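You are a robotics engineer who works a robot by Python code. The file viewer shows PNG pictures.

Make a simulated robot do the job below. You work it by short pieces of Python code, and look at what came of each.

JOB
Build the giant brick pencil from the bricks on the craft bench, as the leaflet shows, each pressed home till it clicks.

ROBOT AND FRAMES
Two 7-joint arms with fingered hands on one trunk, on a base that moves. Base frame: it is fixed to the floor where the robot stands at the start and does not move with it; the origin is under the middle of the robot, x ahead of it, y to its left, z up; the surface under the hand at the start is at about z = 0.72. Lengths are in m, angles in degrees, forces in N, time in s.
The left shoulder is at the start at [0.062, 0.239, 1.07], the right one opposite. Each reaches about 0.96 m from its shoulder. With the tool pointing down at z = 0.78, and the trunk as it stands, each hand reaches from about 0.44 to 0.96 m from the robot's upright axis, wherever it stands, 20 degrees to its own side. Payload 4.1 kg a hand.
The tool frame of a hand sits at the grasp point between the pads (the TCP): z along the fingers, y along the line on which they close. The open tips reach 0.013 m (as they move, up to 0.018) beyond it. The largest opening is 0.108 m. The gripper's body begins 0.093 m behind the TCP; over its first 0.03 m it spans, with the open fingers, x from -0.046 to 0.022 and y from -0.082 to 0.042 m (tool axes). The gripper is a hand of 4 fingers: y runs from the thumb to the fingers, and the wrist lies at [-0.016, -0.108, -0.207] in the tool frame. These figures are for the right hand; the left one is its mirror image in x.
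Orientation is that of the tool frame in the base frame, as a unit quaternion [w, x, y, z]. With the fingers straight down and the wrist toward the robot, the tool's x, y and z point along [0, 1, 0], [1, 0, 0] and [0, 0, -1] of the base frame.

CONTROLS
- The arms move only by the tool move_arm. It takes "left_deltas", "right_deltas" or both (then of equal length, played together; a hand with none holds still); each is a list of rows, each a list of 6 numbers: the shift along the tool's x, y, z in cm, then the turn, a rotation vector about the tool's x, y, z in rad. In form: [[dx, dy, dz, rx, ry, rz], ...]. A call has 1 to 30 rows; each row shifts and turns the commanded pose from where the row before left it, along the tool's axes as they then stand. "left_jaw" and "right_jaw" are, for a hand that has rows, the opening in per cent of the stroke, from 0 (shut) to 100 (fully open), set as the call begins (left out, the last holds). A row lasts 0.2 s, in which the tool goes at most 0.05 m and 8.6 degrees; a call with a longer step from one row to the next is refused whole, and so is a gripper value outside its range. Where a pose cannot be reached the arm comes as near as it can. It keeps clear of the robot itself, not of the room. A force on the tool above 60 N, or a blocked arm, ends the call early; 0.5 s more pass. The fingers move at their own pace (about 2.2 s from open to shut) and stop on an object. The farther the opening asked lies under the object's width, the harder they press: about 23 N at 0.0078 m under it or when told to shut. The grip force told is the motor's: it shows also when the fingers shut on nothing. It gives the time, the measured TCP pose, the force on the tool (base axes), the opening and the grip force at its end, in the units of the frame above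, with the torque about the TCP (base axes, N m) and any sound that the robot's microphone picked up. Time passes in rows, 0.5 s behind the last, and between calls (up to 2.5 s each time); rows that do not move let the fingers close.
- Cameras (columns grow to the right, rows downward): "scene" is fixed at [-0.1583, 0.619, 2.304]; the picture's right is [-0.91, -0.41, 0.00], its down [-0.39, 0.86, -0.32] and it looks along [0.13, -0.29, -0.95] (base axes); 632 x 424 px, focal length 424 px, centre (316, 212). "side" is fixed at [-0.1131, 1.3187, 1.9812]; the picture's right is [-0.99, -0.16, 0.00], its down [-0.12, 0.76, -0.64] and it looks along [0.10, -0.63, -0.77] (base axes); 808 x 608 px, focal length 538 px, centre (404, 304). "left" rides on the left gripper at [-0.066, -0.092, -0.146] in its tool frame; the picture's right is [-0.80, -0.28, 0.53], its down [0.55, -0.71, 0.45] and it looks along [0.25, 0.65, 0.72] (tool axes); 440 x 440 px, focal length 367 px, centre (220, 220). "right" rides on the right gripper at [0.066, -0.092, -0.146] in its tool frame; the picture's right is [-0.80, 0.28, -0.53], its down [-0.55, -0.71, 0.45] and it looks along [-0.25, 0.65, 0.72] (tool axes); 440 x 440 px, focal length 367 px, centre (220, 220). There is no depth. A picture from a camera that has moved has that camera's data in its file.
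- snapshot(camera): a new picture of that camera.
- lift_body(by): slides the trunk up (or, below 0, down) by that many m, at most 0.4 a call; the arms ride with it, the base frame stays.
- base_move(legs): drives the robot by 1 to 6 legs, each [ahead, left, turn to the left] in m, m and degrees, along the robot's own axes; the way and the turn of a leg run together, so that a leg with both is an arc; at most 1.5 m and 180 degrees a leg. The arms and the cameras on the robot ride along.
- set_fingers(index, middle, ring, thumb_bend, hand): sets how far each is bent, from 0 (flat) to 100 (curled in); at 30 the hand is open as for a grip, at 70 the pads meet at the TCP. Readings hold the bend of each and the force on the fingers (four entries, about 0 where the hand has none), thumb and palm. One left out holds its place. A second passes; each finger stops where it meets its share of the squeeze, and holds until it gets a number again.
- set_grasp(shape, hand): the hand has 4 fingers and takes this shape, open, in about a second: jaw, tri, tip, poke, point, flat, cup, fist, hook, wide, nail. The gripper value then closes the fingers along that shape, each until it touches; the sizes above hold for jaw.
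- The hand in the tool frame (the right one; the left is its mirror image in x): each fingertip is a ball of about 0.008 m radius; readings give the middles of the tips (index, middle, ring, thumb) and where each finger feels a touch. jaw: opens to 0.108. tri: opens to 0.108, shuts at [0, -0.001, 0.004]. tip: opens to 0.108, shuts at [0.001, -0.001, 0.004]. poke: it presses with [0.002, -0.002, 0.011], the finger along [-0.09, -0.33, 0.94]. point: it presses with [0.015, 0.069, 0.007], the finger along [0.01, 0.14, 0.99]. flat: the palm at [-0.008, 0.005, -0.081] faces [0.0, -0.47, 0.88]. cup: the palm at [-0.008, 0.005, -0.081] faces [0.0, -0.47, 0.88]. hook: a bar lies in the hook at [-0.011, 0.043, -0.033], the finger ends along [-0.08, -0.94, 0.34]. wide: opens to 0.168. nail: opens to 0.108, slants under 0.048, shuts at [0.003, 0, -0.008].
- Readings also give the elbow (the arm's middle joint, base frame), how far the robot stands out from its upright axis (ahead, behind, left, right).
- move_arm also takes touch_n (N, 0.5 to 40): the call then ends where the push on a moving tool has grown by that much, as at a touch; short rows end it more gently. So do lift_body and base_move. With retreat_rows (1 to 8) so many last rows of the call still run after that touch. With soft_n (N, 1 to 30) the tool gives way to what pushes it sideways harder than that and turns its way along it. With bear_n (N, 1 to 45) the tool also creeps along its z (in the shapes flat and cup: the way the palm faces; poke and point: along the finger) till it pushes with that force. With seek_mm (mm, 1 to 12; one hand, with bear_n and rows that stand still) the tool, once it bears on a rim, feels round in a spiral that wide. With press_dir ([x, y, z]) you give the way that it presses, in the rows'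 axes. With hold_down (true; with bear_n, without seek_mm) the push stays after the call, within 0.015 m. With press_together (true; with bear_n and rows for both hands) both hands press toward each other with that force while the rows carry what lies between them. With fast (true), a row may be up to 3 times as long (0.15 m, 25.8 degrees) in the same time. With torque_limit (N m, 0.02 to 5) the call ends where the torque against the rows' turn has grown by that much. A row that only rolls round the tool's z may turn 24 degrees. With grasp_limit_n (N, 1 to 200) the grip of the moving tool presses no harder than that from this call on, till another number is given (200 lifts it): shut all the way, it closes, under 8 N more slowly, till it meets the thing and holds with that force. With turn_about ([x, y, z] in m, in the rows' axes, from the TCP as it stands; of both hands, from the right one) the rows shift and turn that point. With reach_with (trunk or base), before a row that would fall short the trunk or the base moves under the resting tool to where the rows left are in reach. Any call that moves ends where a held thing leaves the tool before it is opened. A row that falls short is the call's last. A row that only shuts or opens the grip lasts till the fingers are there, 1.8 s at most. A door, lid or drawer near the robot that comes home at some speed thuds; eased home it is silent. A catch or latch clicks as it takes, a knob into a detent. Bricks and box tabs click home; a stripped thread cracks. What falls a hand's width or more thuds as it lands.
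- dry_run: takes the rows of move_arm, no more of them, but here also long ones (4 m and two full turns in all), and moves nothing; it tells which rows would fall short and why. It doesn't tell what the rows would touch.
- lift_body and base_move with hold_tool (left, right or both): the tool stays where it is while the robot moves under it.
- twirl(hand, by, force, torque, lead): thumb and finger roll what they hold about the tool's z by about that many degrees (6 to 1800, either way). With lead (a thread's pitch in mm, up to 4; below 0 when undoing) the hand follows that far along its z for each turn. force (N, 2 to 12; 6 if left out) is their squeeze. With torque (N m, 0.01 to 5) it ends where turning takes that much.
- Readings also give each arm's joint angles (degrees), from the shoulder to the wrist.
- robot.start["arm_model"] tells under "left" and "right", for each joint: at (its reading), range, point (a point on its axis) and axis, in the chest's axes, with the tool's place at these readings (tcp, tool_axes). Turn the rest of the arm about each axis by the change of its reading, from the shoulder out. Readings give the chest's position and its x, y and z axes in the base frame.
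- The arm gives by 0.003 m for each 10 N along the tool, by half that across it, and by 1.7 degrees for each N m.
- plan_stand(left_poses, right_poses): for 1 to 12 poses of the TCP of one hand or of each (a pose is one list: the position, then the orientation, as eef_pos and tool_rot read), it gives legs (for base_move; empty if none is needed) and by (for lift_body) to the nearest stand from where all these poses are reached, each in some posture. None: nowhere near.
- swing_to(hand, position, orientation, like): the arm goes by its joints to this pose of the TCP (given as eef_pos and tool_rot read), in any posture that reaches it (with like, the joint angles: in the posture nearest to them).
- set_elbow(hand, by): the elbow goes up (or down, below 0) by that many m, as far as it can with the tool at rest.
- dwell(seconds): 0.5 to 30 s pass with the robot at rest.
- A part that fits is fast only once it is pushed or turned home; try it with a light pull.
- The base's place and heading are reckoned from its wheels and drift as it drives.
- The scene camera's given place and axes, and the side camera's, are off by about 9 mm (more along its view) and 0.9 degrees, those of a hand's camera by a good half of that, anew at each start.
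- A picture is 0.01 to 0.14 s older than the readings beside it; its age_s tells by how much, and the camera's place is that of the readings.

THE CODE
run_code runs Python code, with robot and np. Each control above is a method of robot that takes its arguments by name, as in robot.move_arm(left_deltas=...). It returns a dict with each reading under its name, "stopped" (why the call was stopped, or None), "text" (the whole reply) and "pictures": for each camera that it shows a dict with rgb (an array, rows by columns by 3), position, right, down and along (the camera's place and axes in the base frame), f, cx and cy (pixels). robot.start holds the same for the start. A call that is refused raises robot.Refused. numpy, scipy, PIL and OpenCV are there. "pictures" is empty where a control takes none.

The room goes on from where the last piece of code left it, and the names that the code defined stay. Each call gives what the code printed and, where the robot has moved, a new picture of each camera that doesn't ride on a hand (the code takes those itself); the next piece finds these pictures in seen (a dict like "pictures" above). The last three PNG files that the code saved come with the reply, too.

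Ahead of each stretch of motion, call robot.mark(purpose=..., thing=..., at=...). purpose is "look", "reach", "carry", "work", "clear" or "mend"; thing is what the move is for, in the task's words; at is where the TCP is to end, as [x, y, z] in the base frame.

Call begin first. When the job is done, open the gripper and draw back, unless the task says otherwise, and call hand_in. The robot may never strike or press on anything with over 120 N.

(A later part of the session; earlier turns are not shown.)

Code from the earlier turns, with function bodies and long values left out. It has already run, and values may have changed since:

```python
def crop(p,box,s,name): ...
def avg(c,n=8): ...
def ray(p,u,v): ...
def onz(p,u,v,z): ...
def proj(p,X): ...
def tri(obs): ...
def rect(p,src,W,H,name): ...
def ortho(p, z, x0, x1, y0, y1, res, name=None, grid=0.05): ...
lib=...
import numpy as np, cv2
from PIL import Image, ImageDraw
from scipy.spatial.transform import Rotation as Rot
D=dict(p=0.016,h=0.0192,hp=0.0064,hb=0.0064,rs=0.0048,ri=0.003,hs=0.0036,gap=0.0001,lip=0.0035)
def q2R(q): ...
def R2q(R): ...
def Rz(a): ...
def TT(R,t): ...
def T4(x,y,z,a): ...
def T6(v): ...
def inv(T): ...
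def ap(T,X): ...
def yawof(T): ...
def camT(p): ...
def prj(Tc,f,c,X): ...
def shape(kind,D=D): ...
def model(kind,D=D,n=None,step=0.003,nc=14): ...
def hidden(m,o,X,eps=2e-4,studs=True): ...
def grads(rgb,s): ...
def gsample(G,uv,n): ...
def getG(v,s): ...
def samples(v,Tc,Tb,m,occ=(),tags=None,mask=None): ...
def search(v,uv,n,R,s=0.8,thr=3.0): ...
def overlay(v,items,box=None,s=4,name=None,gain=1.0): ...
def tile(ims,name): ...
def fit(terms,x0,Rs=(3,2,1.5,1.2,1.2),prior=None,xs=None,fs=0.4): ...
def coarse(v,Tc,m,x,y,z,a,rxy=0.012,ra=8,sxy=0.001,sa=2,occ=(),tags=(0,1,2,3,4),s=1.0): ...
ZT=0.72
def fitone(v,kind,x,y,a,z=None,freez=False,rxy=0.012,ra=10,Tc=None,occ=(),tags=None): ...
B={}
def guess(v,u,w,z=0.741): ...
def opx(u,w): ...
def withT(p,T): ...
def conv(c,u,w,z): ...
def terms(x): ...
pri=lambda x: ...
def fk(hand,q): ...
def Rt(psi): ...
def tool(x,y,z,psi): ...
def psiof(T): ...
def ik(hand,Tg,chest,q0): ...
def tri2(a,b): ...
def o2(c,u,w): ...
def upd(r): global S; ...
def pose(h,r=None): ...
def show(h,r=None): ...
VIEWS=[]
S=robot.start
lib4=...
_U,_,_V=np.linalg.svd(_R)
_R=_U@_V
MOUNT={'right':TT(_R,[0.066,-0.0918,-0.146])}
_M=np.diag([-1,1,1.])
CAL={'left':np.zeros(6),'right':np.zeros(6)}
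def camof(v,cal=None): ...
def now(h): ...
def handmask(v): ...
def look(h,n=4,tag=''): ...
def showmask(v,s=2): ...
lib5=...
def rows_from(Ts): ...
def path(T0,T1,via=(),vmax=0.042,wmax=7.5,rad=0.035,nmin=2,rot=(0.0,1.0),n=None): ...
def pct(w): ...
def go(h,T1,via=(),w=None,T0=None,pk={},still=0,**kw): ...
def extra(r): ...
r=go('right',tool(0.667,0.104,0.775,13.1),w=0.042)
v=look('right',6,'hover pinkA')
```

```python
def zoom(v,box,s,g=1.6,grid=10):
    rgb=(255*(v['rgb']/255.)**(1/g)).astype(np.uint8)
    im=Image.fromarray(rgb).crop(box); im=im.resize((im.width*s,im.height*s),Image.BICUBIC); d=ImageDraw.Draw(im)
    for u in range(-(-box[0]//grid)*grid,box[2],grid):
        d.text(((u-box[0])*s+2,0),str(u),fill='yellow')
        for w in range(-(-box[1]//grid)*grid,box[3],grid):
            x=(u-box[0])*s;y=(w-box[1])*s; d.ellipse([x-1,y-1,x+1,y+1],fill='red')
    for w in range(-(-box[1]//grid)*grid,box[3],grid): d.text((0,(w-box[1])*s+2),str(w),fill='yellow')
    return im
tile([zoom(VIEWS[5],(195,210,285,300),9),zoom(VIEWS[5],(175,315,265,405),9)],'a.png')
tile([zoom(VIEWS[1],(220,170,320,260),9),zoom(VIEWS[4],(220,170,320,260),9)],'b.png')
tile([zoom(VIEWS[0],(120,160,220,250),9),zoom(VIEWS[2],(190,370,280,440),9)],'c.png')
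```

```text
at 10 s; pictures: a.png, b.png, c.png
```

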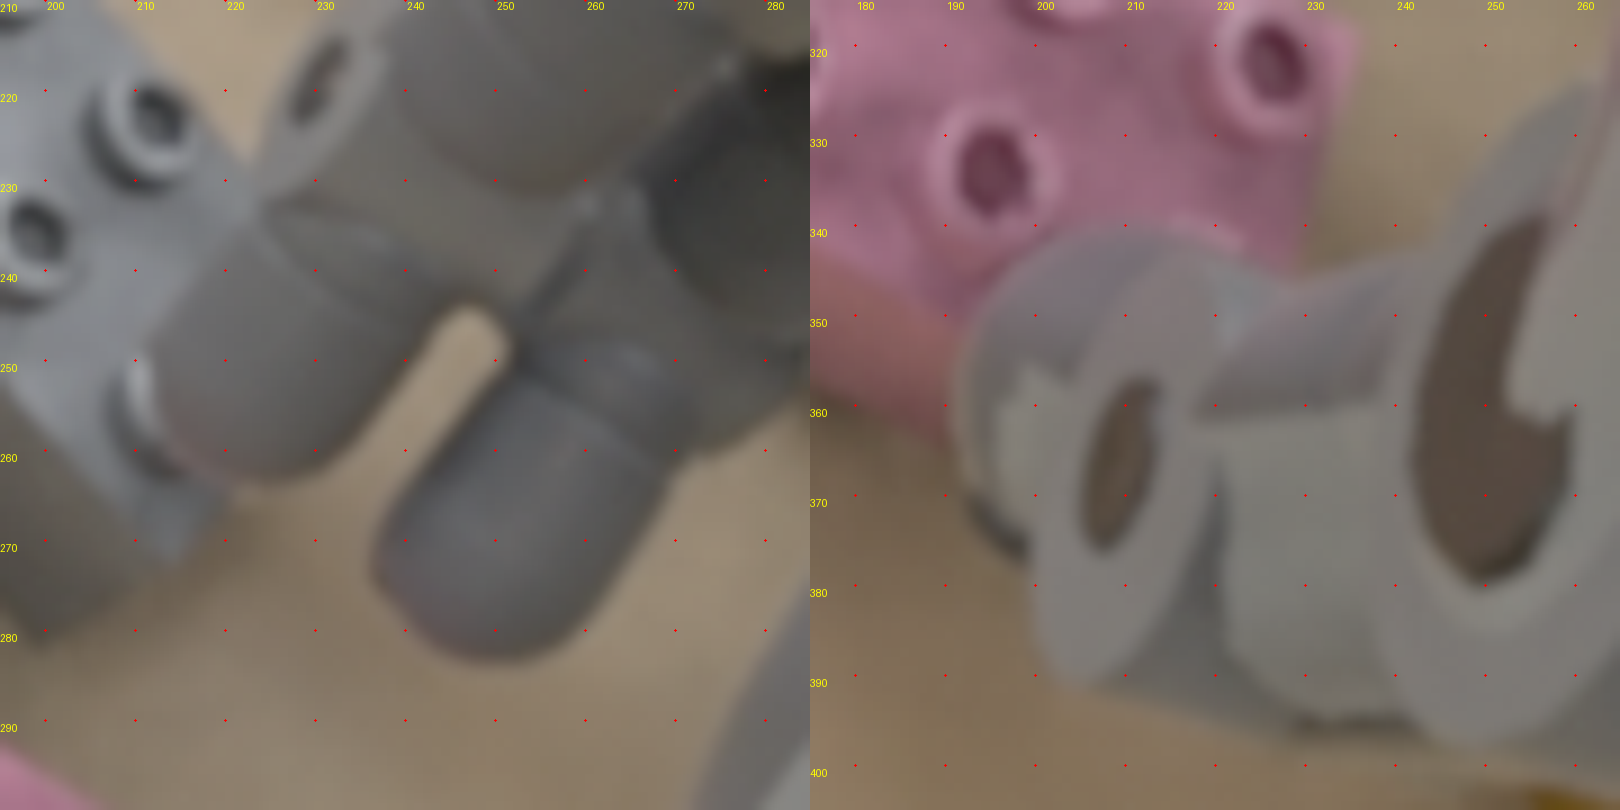

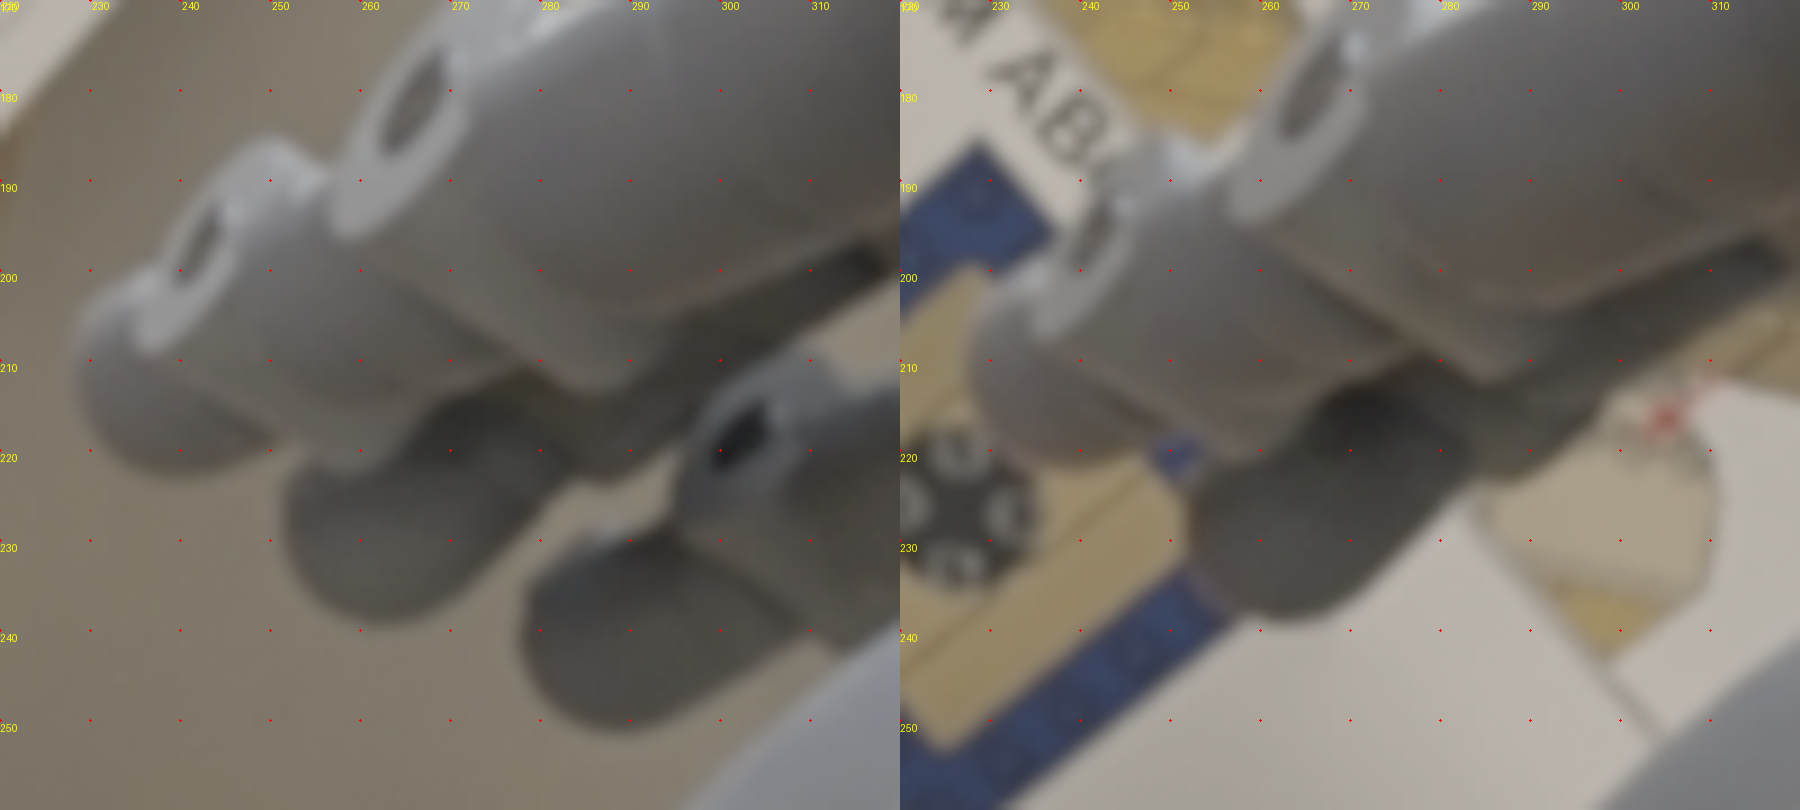

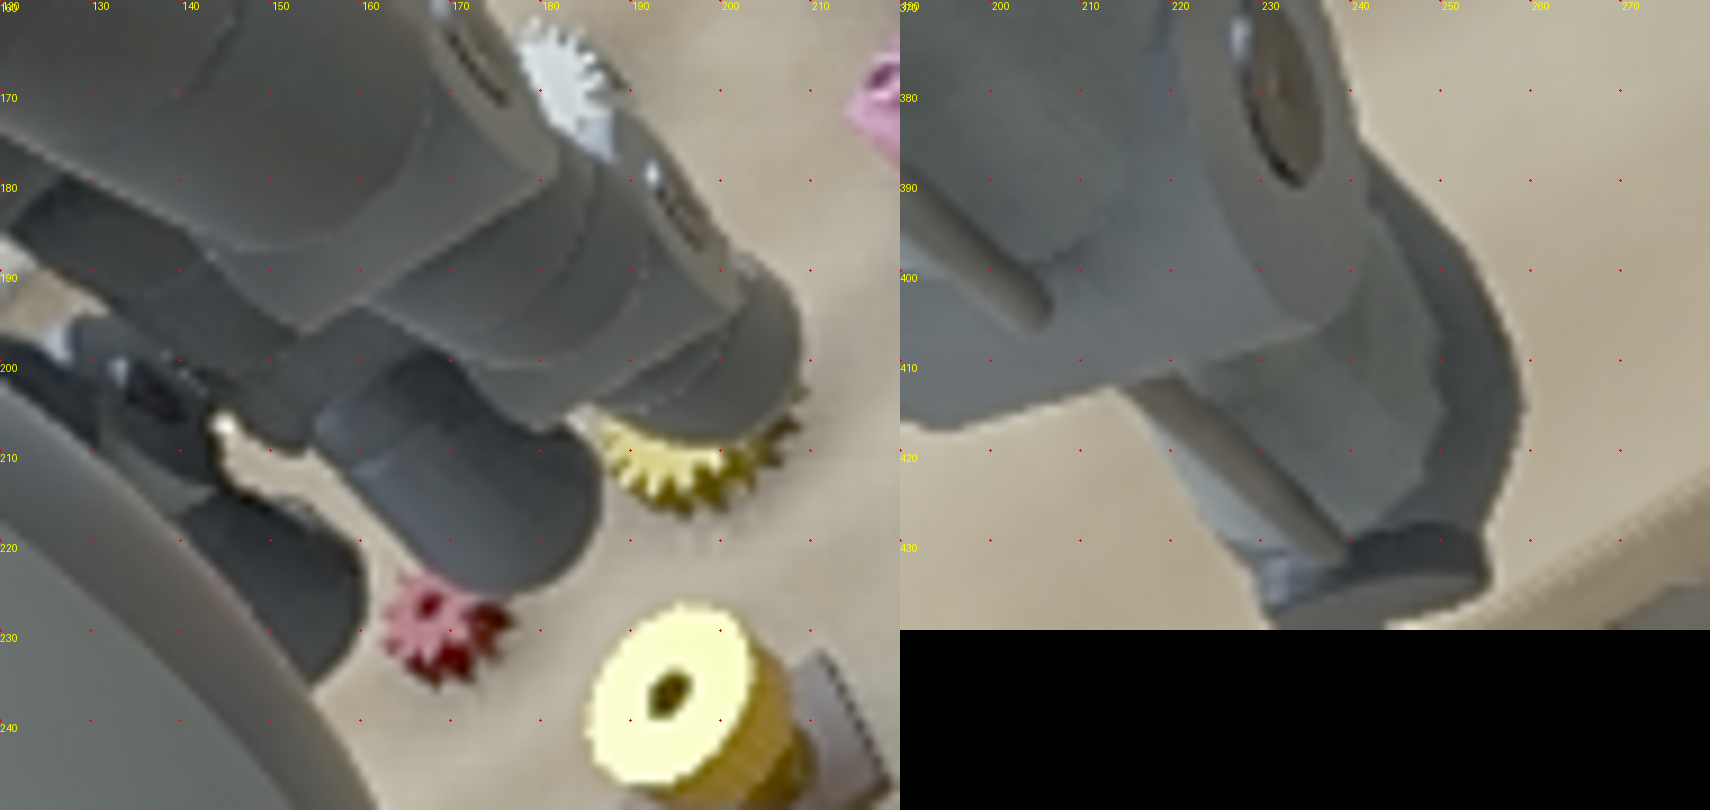

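```python
lib6=r'''
MM={k:model(k) for k in ['b24','b22','p24','base','s24','s22','round']}
def log6(T): return np.r_[T[:3,3],Rot.from_matrix(T[:3,:3]).as_rotvec()]
def measure(v,Tcb,m,occ=(),tags=None,Rs=(2,1.5,1.2),sig=(0.002,0.02)):
    """6-dof fit of a brick in the camera frame, with its information; occ in the camera frame"""
    I=np.eye(4); w=np.r_[[1/sig[0]]*3,[1/sig[1]]*3]*0.3
    x,info=fit(lambda q:[(v,I,Tcb@T6(q),m,occ,tags)],np.zeros(6),Rs=Rs,prior=lambda q:q*w,xs=[1e-3]*3+[1e-2]*3)
    T0=Tcb@T6(x); i,uv,n=samples(v,I,T0,m,occ,tags); d,ok,ww=search(v,uv,n,1.2)
    i,uv,n,d,ww=i[ok],uv[ok],n[ok],d[ok],ww[ok]; ww=np.sqrt(ww/(1+(d/0.4)**2))
    f=lambda q:(((prj(I,v['f'],(v['cx'],v['cy']),ap(T0@T6(q),m['P'][i]))-uv)*n).sum(1)-d)*ww
    r0=f(np.zeros(6)); J=np.stack([(f(np.eye(6)[k]*1e-6)-r0)/1e-6 for k in range(6)],1)
    C=np.linalg.inv(J.T@J+np.diag([1e3]*3+[1]*3)); mu=-C@J.T@r0; C=C*0.8**2+np.diag([0.00008**2]*3+[0.001**2]*3)
    return dict(T=T0@T6(mu),W=np.linalg.cholesky(np.linalg.inv(C)).T,n=len(i),med=info['med'],inl=info['inl'])
OBS=[]   # (view id, key, measurement)
TIPS=[]  # (view id, finger, u, v)
LM={}    # key -> [x,y,dz over the bench,yaw]
def lmT(k): q=LM[k]; return T4(q[0],q[1],ZT+q[2],q[3])
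def addobs(v,k,kind,rxy=0.005,ra=4,occ=(),quiet=False,tags=None):
    Tc=camof(v); q=LM[k]
    xx,info=fitone(v,kind,q[0],q[1],q[3],z=ZT+q[2],rxy=rxy,ra=ra,Tc=Tc,occ=occ,tags=tags)
    ms=measure(v,inv(Tc)@T4(*xx),MM[kind],[(m,inv(Tc)@T) for m,T in occ],tags)
    OBS[:]=[o for o in OBS if not(o[0]==v['id'] and o[1]==k)]; OBS.append((v['id'],k,ms))
    if not quiet: print(v['id'],k,xx.round(4),'n',ms['n'],ms['med'],ms['inl'])
    return xx
PRE=np.zeros(3); VN={}
def ba(pr=True):
    global ZT,PRE
    keys=sorted({o[1] for o in OBS}); vids=sorted({o[0] for o in OBS}); nk=len(keys)
    x0=np.r_[CAL['left'],CAL['right'],ZT,PRE,np.concatenate([np.array(LM[k])[[0,1,3]] for k in keys]),np.concatenate([VN.get(i,np.zeros(6)) for i in vids])]
    ko={k:16+3*i for i,k in enumerate(keys)}; vo={k:16+3*nk+6*i for i,k in enumerate(vids)}
    def cam(x,i):
        v=VIEWS[i]; c=x[:6] if v['hand']=='left' else x[6:12]; T=v['tl']@T6(x[vo[i]:vo[i]+6])@T6(c)@MOUNT[v['hand']]
        return T4(x[13],x[14],0,x[15])@T if v['tag']=='start' else T
    blocks=[]
    for (i,k,ms) in OBS:
        def f(x,i=i,k=k,ms=ms):
            q=x[ko[k]:ko[k]+3]; r=ms['W']@log6(inv(ms['T'])@inv(cam(x,i))@T4(q[0],q[1],x[12]+LM[k][2],q[2])); s=r@r/6
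            return r*np.sqrt(np.log1p(s/2)*2/(s+1e-12))
        o=0 if VIEWS[i]['hand']=='left' else 6
        blocks.append((f,list(range(o,o+6))+[12,13,14,15]+list(range(ko[k],ko[k]+3))+list(range(vo[i],vo[i]+6)),(i,k)))
    for (i,j,u,w,s) in TIPS:
        v=VIEWS[i]; o=0 if v['hand']=='left' else 6
        blocks.append((lambda x,v=v,o=o,j=j,u=u,w=w,s=s:(prj(T6(x[o:o+6])@MOUNT[v['hand']],v['f'],(220,220),v['tips'][j])-[u,w])/s,list(range(o,o+6)),('tip',i,j)))
    for o,h in((0,'left'),(6,'right')):
        blocks.append((lambda x,o=o,h=h:log6(inv(MOUNT[h])@T6(x[o:o+6])@MOUNT[h])/np.r_[[0.004]*3,[0.007]*3],list(range(o,o+6)),('mount',h)))
    for i in vids: blocks.append((lambda x,i=i:x[vo[i]:vo[i]+6]/np.r_[[0.0003]*3,[0.001]*3],list(range(vo[i],vo[i]+6)),('view',i)))
    blocks.append((lambda x:np.r_[x[13:15]/0.01,x[15]/0.5,(x[12]-0.72)/0.01],[12,13,14,15],('pre',)))
    for fn,ix,nm in EXTRA: blocks.append((fn,ix,nm))
    x=x0.copy()
    for it in range(6):
        H=np.zeros((len(x),len(x)));g=np.zeros(len(x))
        for f,ix,_ in blocks:
            r=f(x);J=np.zeros((len(r),len(ix)))
            for a,j in enumerate(ix):
                x[j]+=1e-6;J[:,a]=(f(x)-r)/1e-6;x[j]-=1e-6
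            H[np.ix_(ix,ix)]+=J.T@J;g[ix]+=J.T@r
        dx=-np.linalg.solve(H,g);x+=dx
        if np.abs(dx[:13]).max()<1e-5: break
    sd=np.sqrt(np.diag(np.linalg.inv(H)))
    CAL['left']=x[:6].copy();CAL['right']=x[6:12].copy();ZT=float(x[12]);PRE=x[13:16].copy()
    for k in keys: q=x[ko[k]:ko[k]+3]; LM[k]=np.array([q[0],q[1],LM[k][2],q[2]])
    for i in vids: VN[i]=x[vo[i]:vo[i]+6].copy()
    if pr:
        for o,h in((0,'left'),(6,'right')): print(h,'mm',(x[o:o+3]*1000).round(2),'+-',(sd[o:o+3]*1000).round(2),'deg',np.degrees(x[o+3:o+6]).round(2),'+-',np.degrees(sd[o+3:o+6]).round(2))
        print('ZT',round(ZT,4),'+-',round(sd[12],4),'pre',PRE.round(4))
        print('large:',[(nm,round(float(np.linalg.norm(f(x))),1)) for f,ix,nm in blocks if np.linalg.norm(f(x))>3.5])
EXTRA=[]
'''
open('lib6.py','w').write(lib6); exec(lib6)
ZT=0.7175
for n in B: q=B[n]['pose']; LM[n]=np.array([q[0],q[1],0,q[3]])
K={n:B[n]['kind'] for n in B}
TIPS[:]=[(5,0,225.5,249.7,1),(5,1,250,270.3,1),(5,3,209,358,2.5),(1,0,241,210.5,1),(1,1,263.7,226.8,1),(1,2,289.5,239,1),(0,0,196.5,197,1),(0,1,174.3,213.5,1),(0,2,149,225,1.5)]
for n in ['Y4','Y3','pinkB','T2','round','Y5','Y22','Y6','greenA']: addobs(VIEWS[0],n,K[n],rxy=0.016)
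for n in ['pinkA','greyA','Y1','greyB','blk','T1']: addobs(VIEWS[1],n,K[n],rxy=0.012)
for n in ['Y7','greenB','S1']: addobs(VIEWS[2],n,K[n],rxy=0.008)
for n in ['pinkA','greyA','greenA','Y2','T1']: addobs(VIEWS[4],n,K[n])
for n in ['pinkA','greyA','greenA','Y2']: addobs(VIEWS[5],n,K[n])
ba()
for k in LM: print(k,LM[k].round(4))
```

```text
0 Y4 [0.5861 0.3569 0.7175 3.8131] n 321 0.171 0.94
0 Y3 [ 0.7074  0.3648  0.7175 84.4242] n 306 0.244 0.86
0 pinkB [  0.7103   0.5433   0.7175 117.3902] n 325 0.265 0.86
0 T2 [  0.6283   0.5557   0.7175 -78.5617] n 190 0.169 0.88
0 round [ 0.6096  0.4844  0.7175 15.0946] n 134 0.205 0.89
0 Y5 [ 0.7734  0.5387  0.7175 95.4714] n 308 0.275 0.83
0 Y22 [  0.8287   0.5702   0.7175 -28.0835] n 181 0.275 0.81
0 Y6 [ 0.9579  0.5302  0.7175 88.708 ] n 291 0.336 0.76
0 greenA [ 0.7303  0.2742  0.7175 95.7416] n 311 0.269 0.85
1 pinkA [  0.6655   0.1055   0.7175 102.991 ] n 256 0.327 0.76
1 greyA [ 0.7202  0.1364  0.7175 84.4456] n 279 0.261 0.79
1 Y1 [6.77400e-01 2.15000e-02 7.17500e-01 6.81788e+01] n 267 0.353 0.72
1 greyB [7.38500e-01 1.93000e-02 7.17500e-01 9.13917e+01] n 255 0.3 0.74
1 blk [5.83800e-01 1.82000e-02 7.17500e-01 3.77667e+01] n 176 0.339 0.78
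1 T1 [ 0.5811  0.1152  0.7175 98.183 ] n 143 0.271 0.77
2 Y7 [  0.7417   0.7666   0.7175 -11.3923] n 303 0.23 0.83
2 greenB [  0.624    0.7951   0.7175 112.6678] n 295 0.184 0.95
2 S1 [ 0.7149  0.8843  0.7175 12.0048] n 135 0.203 0.9
4 pinkA [  0.667    0.1045   0.7175 103.1064] n 279 0.304 0.83
4 greyA [ 0.7213  0.1353  0.7175 84.6036] n 269 0.216 0.83
4 greenA [ 0.7216  0.2622  0.7175 95.5782] n 237 0.21 0.87
4 Y2 [  0.6734   0.2378   0.7175 100.2249] n 288 0.282 0.89
4 T1 [ 0.5827  0.1143  0.7175 99.4639] n 206 0.236 0.85
5 pinkA [  0.6665   0.1037   0.7175 103.4465] n 235 0.235 0.91
5 greyA [ 0.7214  0.1349  0.7175 84.7548] n 225 0.243 0.86
5 greenA [ 0.7216  0.2627  0.7175 96.2848] n 239 0.392 0.66
5 Y2 [  0.6729   0.2381   0.7175 100.4729] n 202 0.202 0.91
left mm [-2.19 -4.72  5.21] +- [1.21 2.28 2.2 ] deg [-0.46 -0.17 -0.82] +- [0.35 0.37 0.35]
right mm [ 4.62 -0.05 -1.98] +- [0.81 1.26 1.47] deg [ 0.54 -0.2  -0.45] +- [0.12 0.12 0.3 ]
ZT 0.7189 +- 0.0015 pre [-0.0339  0.0258  0.6732]
large: [((0, 'Y4'), 20.5), ((0, 'Y3'), 20.1), ((0, 'pinkB'), 19.5), ((0, 'T2'), 19.3), ((0, 'round'), 19.5), ((0, 'Y5'), 19.2), ((0, 'Y22'), 18.0), ((0, 'Y6'), 18.2), ((0, 'greenA'), 10.4), ((1, 'pinkA'), 10.5), ((1, 'greyA'), 10.6), ((1, 'Y1'), 20.0), ((1, 'greyB'), 20.0), ((1, 'blk'), 19.1), ((1, 'T1'), 10.4), ((2, 'Y7'), 16.7), ((2, 'greenB'), 16.2), ((2, 'S1'), 17.2), (('pre',), 4.5)]
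Y4 [-14737.4399 -10103.6513      0.       3634.8558]
Y3 [-7385.6226 -6742.4171     0.     -4801.2326]
pinkB [-3631.2651 -3574.8189     0.      3471.2296]
T2 [-2627.0905 -2259.2397     0.      2085.6084]
round [-3777.7159 -2949.2089     0.     -1271.1921]
Y5 [-2075.3317 -2305.3465     0.      3345.7076]
Y22 [-342.6411 -558.0409    0.     1889.6056]
Y6 [-378.6672 -748.2301    0.     1643.329 ]
greenA [ 0.7178  0.2665  0.     96.4731]
pinkA [  0.665    0.1081   0.     103.8091]
greyA [ 0.7191  0.1396  0.     85.3343]
Y1 [ 7961.1666 -3229.4436     0.      3155.6275]
greyB [ 9954.87   -3077.2727     0.     -3140.1489]
blk [1933.2944 -811.0894    0.     2495.9785]
T1 [ 0.5806  0.1173  0.     99.8464]
Y7 [  28.2965  -44.5889    0.     1371.7766]
greenB [-15.7596  21.8876   0.     132.7205]
S1 [  180.8685   -27.8264     0.     -3817.9797]
S2 [  0.5976   1.1003   0.     -28.399 ]
Y2 [  0.67     0.2421   0.     100.8983]
base [0.5791 0.2435 0.     5.5256]
at 10 s; pictures: none, as the robot has not moved
```

```python
lib6=lib6.replace("; s=r@r/6\n            return r*np.sqrt(np.log1p(s/2)*2/(s+1e-12))","\n            return r")
lib6=lib6.replace("H[np.ix_(ix,ix)]+=J.T@J;g[ix]+=J.T@r","wt=1/(1+r@r/12) if (isinstance(_[0],int) and it>0) else 1\n            H[np.ix_(ix,ix)]+=wt*J.T@J;g[ix]+=wt*J.T@r")
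lib6=lib6.replace("if np.abs(dx[:13]).max()<1e-5: break","if it>2 and np.abs(dx[:13]).max()<1e-5: break")
open('lib6.py','w').write(lib6)
_O,_T=list(OBS),list(TIPS); exec(lib6); OBS[:]=_O; TIPS[:]=_T
CAL={'left':np.zeros(6),'right':np.zeros(6)}; ZT=0.7175
for n in B: q=B[n]['pose']; LM[n]=np.array([q[0],q[1],0,q[3]])
ba()
for k in LM: print(k,LM[k].round(4))
for (i,k,ms) in OBS:
    v=VIEWS[i];T=camof(v)@ms['T']; print(i,k,T[:3,3].round(4),np.degrees(T[:2,2]).round(2))
```

```text
left mm [ -3.91 -11.59  -1.79] +- [0.88 1.37 1.31] deg [ 0.18 -0.36  0.23] +- [0.16 0.14 0.21]
right mm [ 4.48  1.13 -0.79] +- [0.62 0.93 1.07] deg [ 0.45 -0.17  0.11] +- [0.11 0.11 0.22]
ZT 0.7176 +- 0.0011 pre [ 0.0022 -0.0025  0.1623]
large: [((1, 'blk'), 4.3), ((1, 'T1'), 3.8), ((4, 'Y2'), 3.9)]
Y4 [0.5759 0.3494 0.     3.8749]
Y3 [ 0.6974  0.3573  0.     84.6905]
pinkB [  0.6993   0.5365   0.     117.5505]
T2 [  0.6173   0.549    0.     -78.315 ]
round [ 0.599   0.4776  0.     15.1064]
Y5 [ 0.7623  0.5317  0.     95.5338]
Y22 [  0.817    0.5631   0.     -28.0352]
Y6 [ 0.9459  0.523   0.     89.5233]
greenA [ 0.7207  0.2661  0.     95.8897]
pinkA [  0.6663   0.1082   0.     103.2017]
greyA [ 0.7206  0.1391  0.     84.7163]
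Y1 [6.78500e-01 2.43000e-02 0.00000e+00 6.86144e+01]
greyB [7.39100e-01 2.22000e-02 0.00000e+00 9.16264e+01]
blk [5.84500e-01 2.07000e-02 0.00000e+00 3.77912e+01]
T1 [ 0.5819  0.1181  0.     99.2197]
Y7 [  0.7308   0.7598   0.     -11.5086]
greenB [  0.6127   0.7888   0.     112.4943]
S1 [ 0.7038  0.8781  0.     11.851 ]
S2 [  0.5976   1.1003   0.     -28.399 ]
Y2 [  0.6726   0.242    0.     100.326 ]
base [0.5791 0.2435 0.     5.5256]
0 Y4 [0.575  0.3501 0.7177] [-0.51  0.39]
0 Y3 [0.6978 0.3575 0.7166] [-0.59 -0.16]
0 pinkB [0.6971 0.5368 0.7193] [-0.2  -0.33]
0 T2 [0.6148 0.5491 0.72  ] [-0.06  0.87]
0 round [0.6001 0.4784 0.7158] [-0.76  0.18]
0 Y5 [0.7621 0.5321 0.718 ] [-1.52 -0.35]
0 Y22 [0.8221 0.5646 0.7135] [ 1.52 -0.55]
0 Y6 [0.9526 0.5236 0.7137] [ 0.35 -0.77]
0 greenA [0.7235 0.2644 0.714 ] [0.52 0.31]
1 pinkA [0.6644 0.1088 0.7188] [-1.51  0.55]
1 greyA [0.7183 0.14   0.7188] [-0.76 -1.45]
1 Y1 [0.6789 0.0237 0.7132] [-1.83  1.04]
1 greyB [0.7391 0.0216 0.7129] [1.58 0.31]
1 blk [0.5853 0.0195 0.705 ] [-0.36 -1.39]
1 T1 [0.5801 0.1191 0.7192] [-1.79 -0.65]
2 Y7 [0.7323 0.7594 0.716 ] [0.18 0.  ]
2 greenB [0.6127 0.7888 0.7174] [0.18 0.13]
2 S1 [0.7022 0.8776 0.7197] [-1.    1.11]
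4 pinkA [0.6672 0.1077 0.7157] [-1.01  0.28]
4 greyA [0.7206 0.139  0.7167] [ 0.03 -0.5 ]
4 greenA [0.7206 0.2656 0.7171] [-0.22  0.4 ]
4 Y2 [0.6732 0.2425 0.7159] [-0.38 -1.92]
4 T1 [0.5818 0.1179 0.7182] [-0.83  0.54]
5 pinkA [0.6668 0.1079 0.7179] [-0.79  0.56]
5 greyA [0.721  0.1391 0.7184] [-0.4   0.37]
5 greenA [0.721  0.2667 0.7178] [ 0.9  -0.16]
5 Y2 [0.673  0.2425 0.7181] [-0.8  -0.47]
at 10 s; pictures: none, as the robot has not moved
```

```python
q=LM['pinkA']; psi=q[3]-90
Tg=tool(q[0],q[1],ZT+0.019,psi)@TT(np.eye(3),[0.000,-0.0009,0])
print(Tg[:3,3])
robot.mark(purpose='reach',thing='first pink brick',at=list(Tg[:3,3]))
T0=now('right')
r=go('right',Tg,via=[Tg[:3,3]+[0,0,0.025]],touch_n=4,pk=dict(rad=0.008,n=5))
v=look('right',6,'at pinkA')
if r['stopped'] is None:
    r=upd(robot.move_arm(right_deltas=[[0]*6],right_jaw=0)); show('right'); print(r['right_fingertips'],r['right_finger forces']); extra(r)
    v2=look('right',6,'grip pinkA'); tile([showmask(v),showmask(v2)],'a.png')
```

```text
[0.66542035 0.10797182 0.73663888]
right rows 5 t 12.1 pos [0.6649 0.108  0.7372] err mm [-0.5 -0.   0.5] psi 13.25 tilt [0.18 0.11] F [-0.8, 0.1, 0.4] w 0.0434 grip 0.0 stop None
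   extra {"right joints allow a turn about the tool's z of": [60.0, -220.0]}
right t 13.4 pos [0.6642 0.1066 0.7376] psi 13.32 tilt [0.23 0.11] F [0.8, 0.1, -0.5] M [-0.03, -0.03, 0.02] w 0.0283 grip 23.0 stopped None
   extra {'left_mean force': [-0.08, -0.01, 0.1], 'right_mean force': [0.07, 0.1, 0.07], 'right_touch': [[0.009, 0.016, 0.0038], [-0.0085, 0.0153, 0.0044], None, [-0.0018, -0.0173, 0.0035]], "right joints allow a turn about the tool's z of": [60.0, -220.0]}
[[0.0089, 0.0209, 0.0036], [-0.0105, 0.0201, 0.0038], [-0.0268, -0.0074, -0.0617], [-0.0012, -0.0223, 0.0032]] [4.2, 5.7, 0.0, 0.1, 10.1, 0.0]
   extra {'left_mean force': [-0.08, -0.01, 0.1], 'right_mean force': [0.07, 0.1, 0.07], 'right_touch': [[0.009, 0.016, 0.0038], [-0.0085, 0.0153, 0.0044], None, [-0.0018, -0.0173, 0.0035]], "right joints allow a turn about the tool's z of": [60.0, -220.0]}
at 13 s; pictures: scene, side, a.png
```

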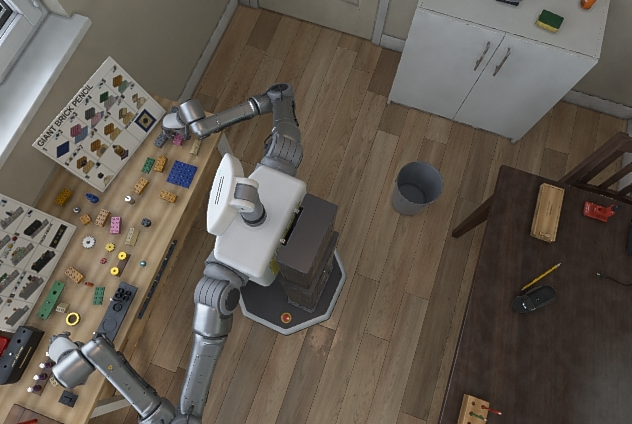

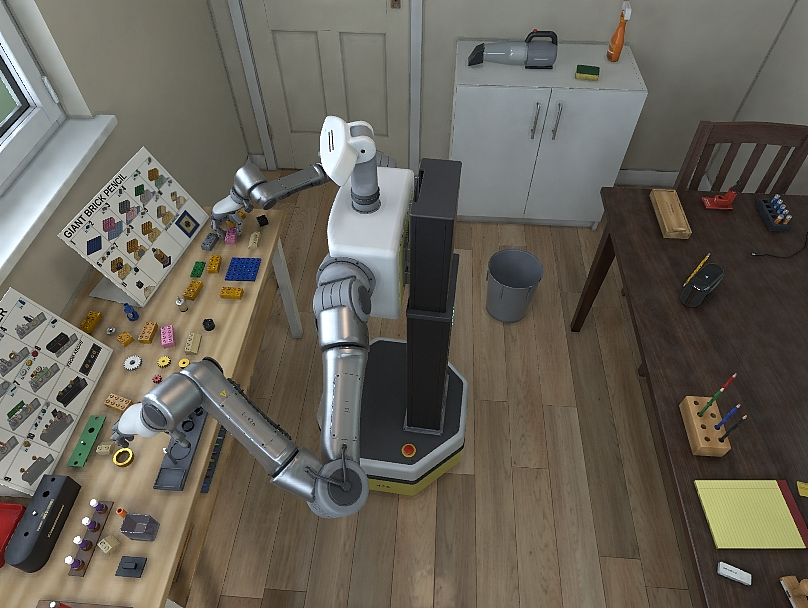

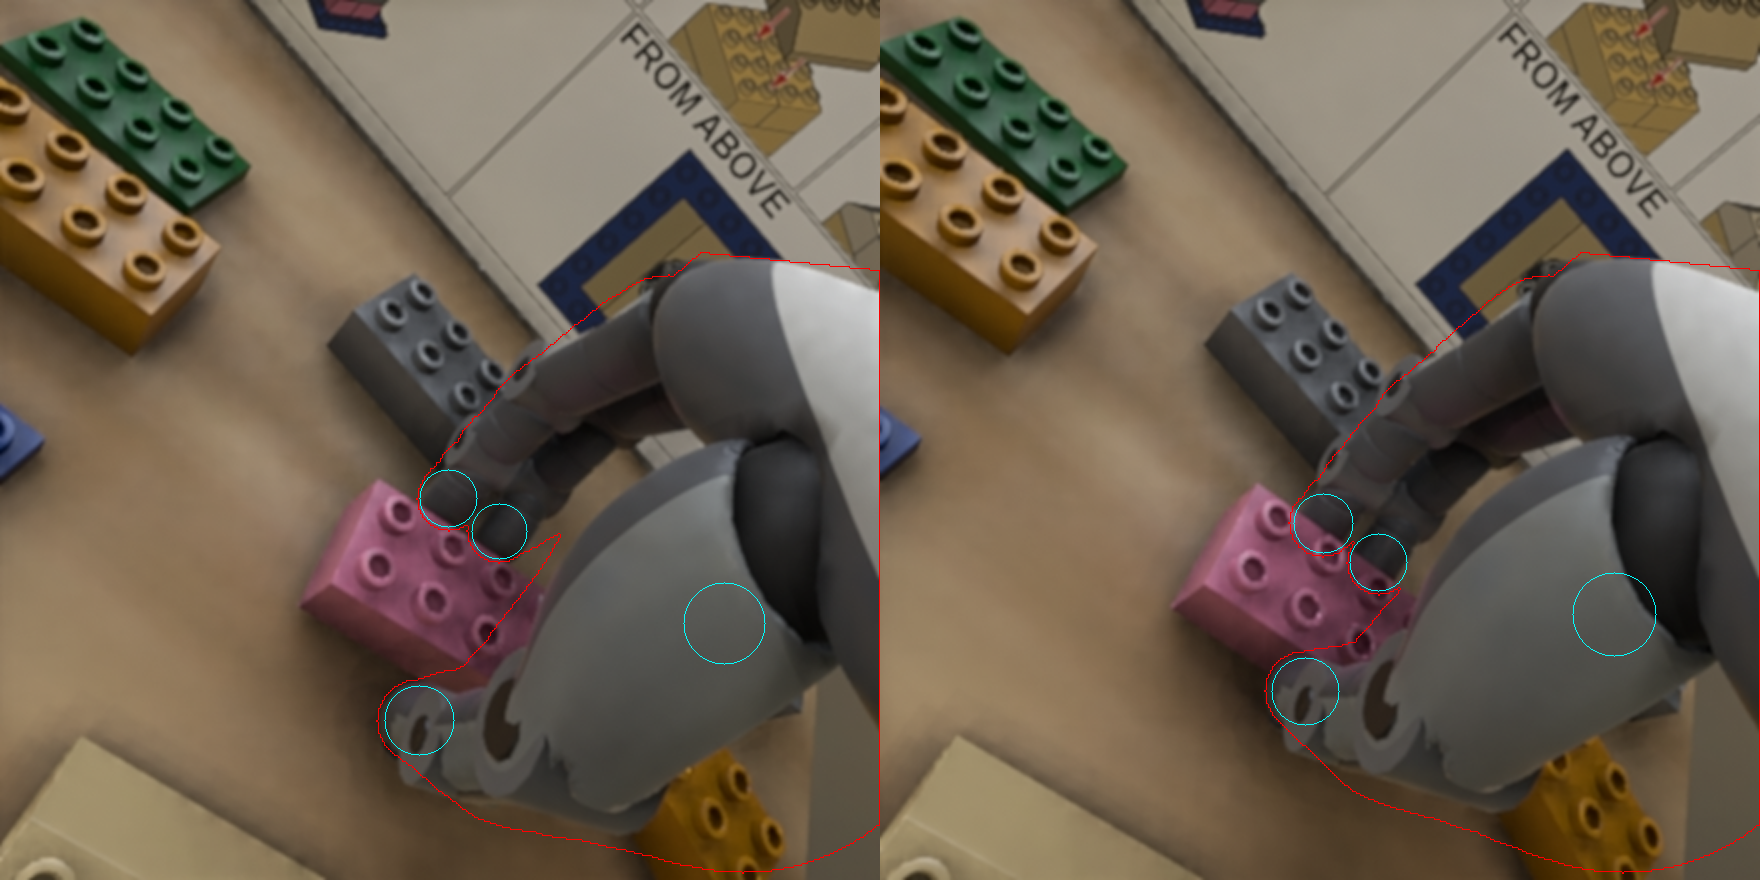

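```python
def held(v,kind,Th0,sig=(0.001,0.02),rxy=0.003,ra=4,name=None):
    """brick pose in the tool frame; Th0 a guess"""
    Tc=T6(CAL[v['hand']])@MOUNT[v['hand']]; Tcb=inv(Th0)@Tc
    b=coarse(v,Tcb,MM[kind],0,0,0,0,rxy=rxy,ra=ra,sxy=0.0005,sa=1); T1=Th0@T4(b[1],b[2],0,b[3])
    w=np.r_[1/0.003,1/0.003,1/sig[0],1/sig[1],1/sig[1],1/0.1]*0.8
    x,info=fit(lambda q:[(v,Tc,T1@T6(q),MM[kind],(),None)],np.zeros(6),Rs=(2,1.5,1.2,1.2),prior=lambda q:q*w,xs=[1e-3]*3+[1e-2]*3)
    T=T1@T6(x); Tw=v['tl']@T
    print('held: in tool mm',(T[:3,3]*1000).round(2),'| world',Tw[:3,3].round(4),'yaw',round(yawof(Tw),2),'tilt',np.degrees(Tw[:2,2]).round(2),info['n'],info['med'],info['inl'])
    return T
for n in ['pinkA','greyA','greenA','Y2']: addobs(VIEWS[6],n,K[n],rxy=0.003,ra=2)
ba()
v=VIEWS[7]; Th=inv(v['tl'])@lmT('pinkA'); print((Th[:3,3]*1000).round(2))
Th=held(v,'b24',Th,sig=(0.0002,0.003))
Th2=held(v,'b24',Th,sig=(0.003,0.05))
overlay(v,[(camof(v),v['tl']@Th,MM['b24'])],s=8,name='a.png',gain=1.4)
```

```text
6 pinkA [  0.6682   0.1079   0.7176 103.1996] n 216 0.238 0.88
6 greyA [ 0.72    0.1428  0.7176 84.1707] n 81 0.431 0.69
6 greenA [ 0.7228  0.2668  0.7176 95.4798] n 271 0.419 0.68
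6 Y2 [  0.6747   0.2425   0.7176 100.2293] n 244 0.238 0.84
left mm [ -3.92 -11.49  -1.7 ] +- [0.88 1.35 1.29] deg [ 0.14 -0.38  0.2 ] +- [0.16 0.14 0.21]
right mm [ 4.4   1.13 -0.61] +- [0.62 0.93 1.06] deg [ 0.28 -0.21  0.04] +- [0.09 0.09 0.22]
ZT 0.7178 +- 0.0011 pre [ 0.0021 -0.0021  0.1406]
large: [((1, 'blk'), 4.4), ((1, 'T1'), 4.0), ((4, 'Y2'), 3.9), ((4, 'T1'), 3.5), ((6, 'greyA'), 28.9), ((6, 'Y2'), 4.6)]
[ 1.03  2.65 19.34]
held: in tool mm [-0.09  0.04 19.35] | world [0.6647 0.1064 0.7178] yaw 100.35 tilt [-0.01  0.02] 164 0.242 0.93
held: in tool mm [-0.48  0.16 19.51] | world [0.6649 0.1061 0.7176] yaw 100.03 tilt [-0.18  0.67] 172 0.244 0.88
at 13 s; pictures: a.png
```

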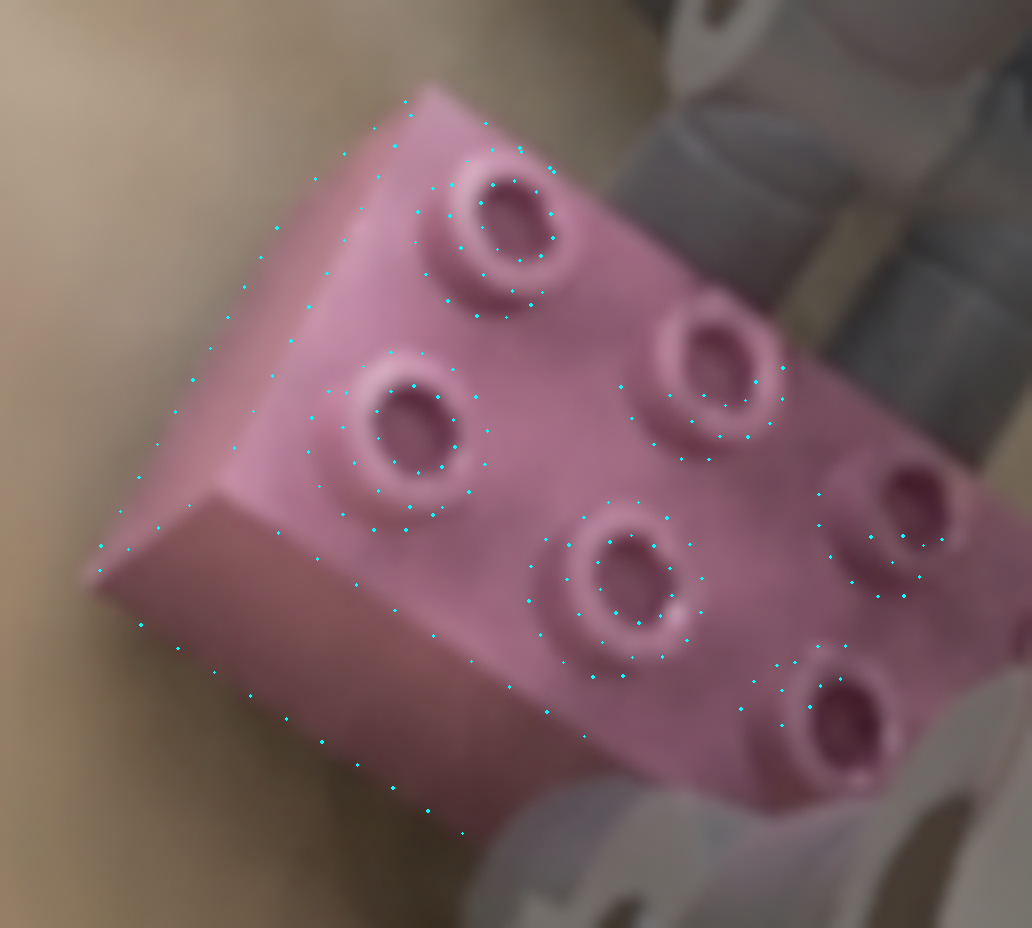

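```python
for v in VIEWS[3:]: print(v['id'],v['tl'][:3,3].round(4),np.degrees(v['tl'][:2,2]).round(2),round(psiof(v['tl']),2),'|',v['tool'][:3,3],np.degrees(v['tool'][:2,2]).round(2),(VN.get(v['id'],np.zeros(6))*1000).round(2))
g=lambda v:cv2.cvtColor(v['rgb'],cv2.COLOR_RGB2GRAY).astype(np.float32)
print(cv2.phaseCorrelate(g(VIEWS[6])[:190,:140],g(VIEWS[7])[:190,:140]))
X=np.array([0.70,0.25,0.73]); print([prj(camof(v),367.3,(220,220),X).round(2) for v in VIEWS[6:8]])
def handmask(v):
    h=v['hand']; sx=1 if h=='right' else -1; Tc=T6(CAL[h])@MOUNT[h]; Z=np.full((440,440),9.,np.float32)
    def cap(A,B,r0,r1):
        for s in np.linspace(0,1,14):
            X=A+(B-A)*s; Y=ap(inv(Tc),X); u=Y[:2]/Y[2]*v['f']+220; m=np.zeros((440,440),np.uint8)
            cv2.circle(m,(int(u[0]),int(u[1])),int((r0+(r1-r0)*s)*v['f']/Y[2]*np.linalg.norm(Y)/Y[2]+1),1,-1); np.minimum(Z,np.where(m>0,Y[2],9.),out=Z)
    t=v['tips']
    for i,x in enumerate([0.009,-0.01,-0.028]):
        Kk=np.array([sx*x,0.028,-0.075]); mid=(t[i]+Kk)/2+np.array([0,0.010,0]); cap(t[i],mid,0.0085,0.012); cap(mid,Kk,0.012,0.014)
    Kk=np.array([sx*-0.002,-0.035,-0.085]); mid=t[3]*0.55+Kk*0.45+np.array([0,-0.008,0]); cap(t[3],mid,0.009,0.014); cap(mid,Kk,0.014,0.025)
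    poly=np.array([[440,135],[350,126],[322,150],[326,210],[352,232],[375,300],[440,330]])
    if sx<0: poly[:,0]=440-poly[:,0]
    m=np.zeros((440,440),np.uint8); cv2.fillPoly(m,[poly],1); Z[m>0]=0.05; v['zmask']=Z
    return Z<9
src=lib[lib.index('def samples'):lib.index('def search')].replace("if mask is None: mask=v.get('mask')","mask=v.get('zmask')").replace("ok&=~mask[ii[:,1],ii[:,0]]","ok&=mask[ii[:,1],ii[:,0]]>ap(inv(Tc),X)[:,2]")
exec(src)
for v in VIEWS: v['mask']=handmask(v)
tile([overlay(v,[(camof(v),lmT('greyA'),MM['b24'])],s=7,gain=1.6) for v in VIEWS[5:7]],'a.png')
```

```text
3 [0.6234 0.1137 0.9197] [-0.23 -0.03] 13.24 | [0.6231 0.1142 0.9206] [-0.16 -0.02] [0. 0. 0. 0. 0. 0.]
4 [0.624  0.112  0.9191] [-0.23 -0.02] 13.25 | [0.6223 0.1117 0.9196] [-0.16 -0.02] [ 0.04  0.19 -0.63 -0.74  0.61 -0.56]
5 [0.6673 0.1039 0.7757] [-0.15 -0.06] 13.33 | [0.667  0.1042 0.7737] [-0.25  0.05] [-0.16  0.39  0.31  0.7  -0.09  0.86]
6 [0.6649 0.108  0.7372] [0.18 0.11] 13.25 | [0.6642 0.1074 0.7369] [0.16 0.02] [ 0.12 -0.58  0.45  0.19 -0.38 -0.29]
7 [0.6645 0.1065 0.7372] [0.22 0.06] 13.27 | [0.6642 0.1066 0.7376] [0.23 0.11] [0. 0. 0. 0. 0. 0.]
((-1.5478268541455975, -0.30017497473593835), 0.751919596835419)
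[array([62.36, 79.7 ]), array([60.97, 77.31])]
at 13 s; pictures: a.png
```

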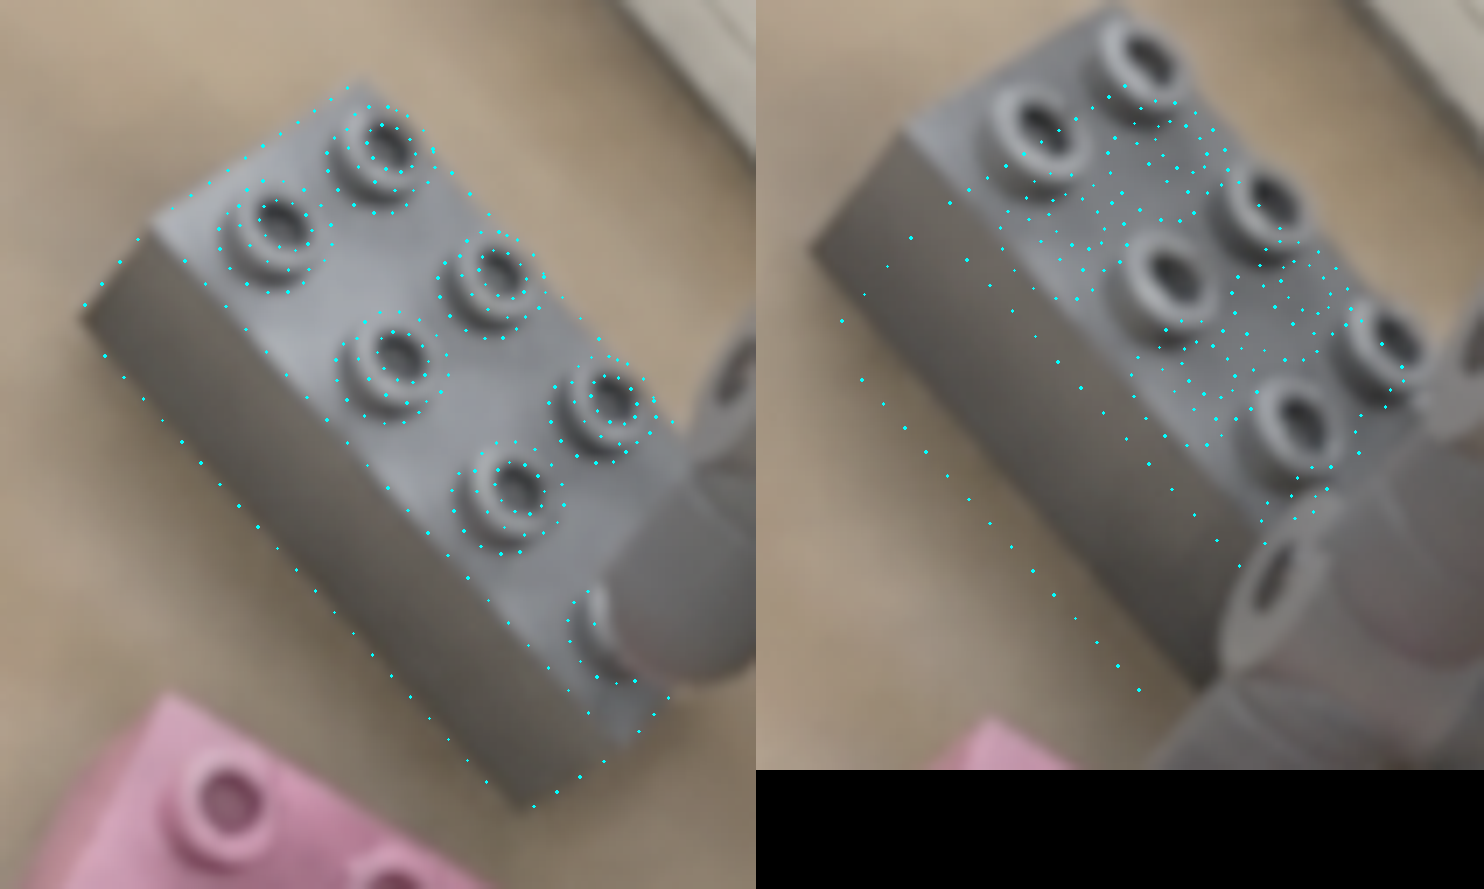

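```python
src=lib6[lib6.index('def ba('):lib6.index('EXTRA=[]')].replace("[0.0003]*3,[0.001]*3","[0.0007]*3,[0.0012]*3"); exec(src)
OBS[:]=[o for o in OBS if not(o[0]==6 and o[1]=='greyA')]
LM['greyA2']=LM['greyA'].copy(); K['greyA2']='b24'
addobs(VIEWS[7],'greyA2','b24',rxy=0.02,ra=14); 
xx=addobs(VIEWS[6],'greyA2','b24',rxy=0.02,ra=14); LM['greyA2']=np.array([xx[0],xx[1],0,xx[3]])
for n in ['greenA','Y2']: addobs(VIEWS[7],n,K[n],rxy=0.003,ra=2)
ba()
v=VIEWS[7]; Th=inv(v['tl']@T6(VN[7]))@lmT('pinkA'); print((Th[:3,3]*1000).round(2))
Th=held(v,'b24',Th,sig=(0.0002,0.003))
def terms(x):
    d=dict(D,h=x[0],rs=x[1],ri=x[2],hs=x[3],gap=x[4],hp=x[5]); out=[]
    for j,(i,k) in enumerate([(5,'Y2'),(6,'Y2'),(5,'greyA'),(6,'pinkA'),(5,'pinkA'),(5,'greenA'),(6,'greenA'),(2,'greenB')]):
        q=x[6+4*j:10+4*j]; out.append((VIEWS[i],camof(VIEWS[i]),lmT(k)@T4(*q),model(K[k],d),(),None))
    return out
x,info=fit(terms,np.r_[0.0192,0.0047,0.0026,0.0044,0.0001,0.0064,np.zeros(32)],Rs=(2.5,1.5,1.2)); print((x[:6]*1000).round(2),info['med']); print((x[6:].reshape(-1,4)*[1000,1000,1000,1]).round(2))
tile([overlay(t[0],[t[1:4]],s=6,gain=1.6) for t in [terms(x)[k] for k in (1,6,7)]],'a.png')
```

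```text
7 greyA2 [ 0.7255  0.1455  0.7178 84.5921] n 228 0.303 0.8
6 greyA2 [ 0.7264  0.1462  0.7178 84.5207] n 221 0.298 0.81
7 greenA [ 0.7212  0.2655  0.7178 95.2771] n 263 0.413 0.67
7 Y2 [  0.6732   0.2413   0.7178 100.2832] n 244 0.271 0.82
left mm [ -3.7  -11.15  -1.37] +- [0.89 1.4  1.34] deg [ 0.15 -0.36  0.25] +- [0.16 0.15 0.22]
right mm [ 4.52  0.97 -0.92] +- [0.64 0.97 1.11] deg [ 0.43 -0.22  0.06] +- [0.1  0.09 0.24]
ZT 0.7174 +- 0.0011 pre [ 0.0024 -0.0024  0.1552]
large: [((1, 'blk'), 4.0), ((1, 'T1'), 4.0), ((4, 'T1'), 3.8), ((6, 'Y2'), 4.5), ((7, 'Y2'), 4.4)]
[ 0.37  2.93 19.83]
held: in tool mm [-0.25  0.34 19.78] | world [0.665  0.1063 0.7174] yaw 100.33 tilt [-0.02  0.03] 215 0.254 0.89
[18.64  4.6   2.51  4.11  0.14  5.72] 0.245
[[ 0.01  1.66  2.86  0.01]
 [-0.41  0.3   2.94 -0.19]
 [ 0.26  1.38  2.42  0.11]
 [ 0.4  -0.08  2.61  0.05]
 [ 0.69  1.14  2.48  0.09]
 [-0.41  2.19  3.46  0.09]
 [-0.31  0.09  2.46 -0.06]
 [ 0.73  1.09  2.25 -0.06]]
at 13 s; pictures: none, as the robot has not moved
```

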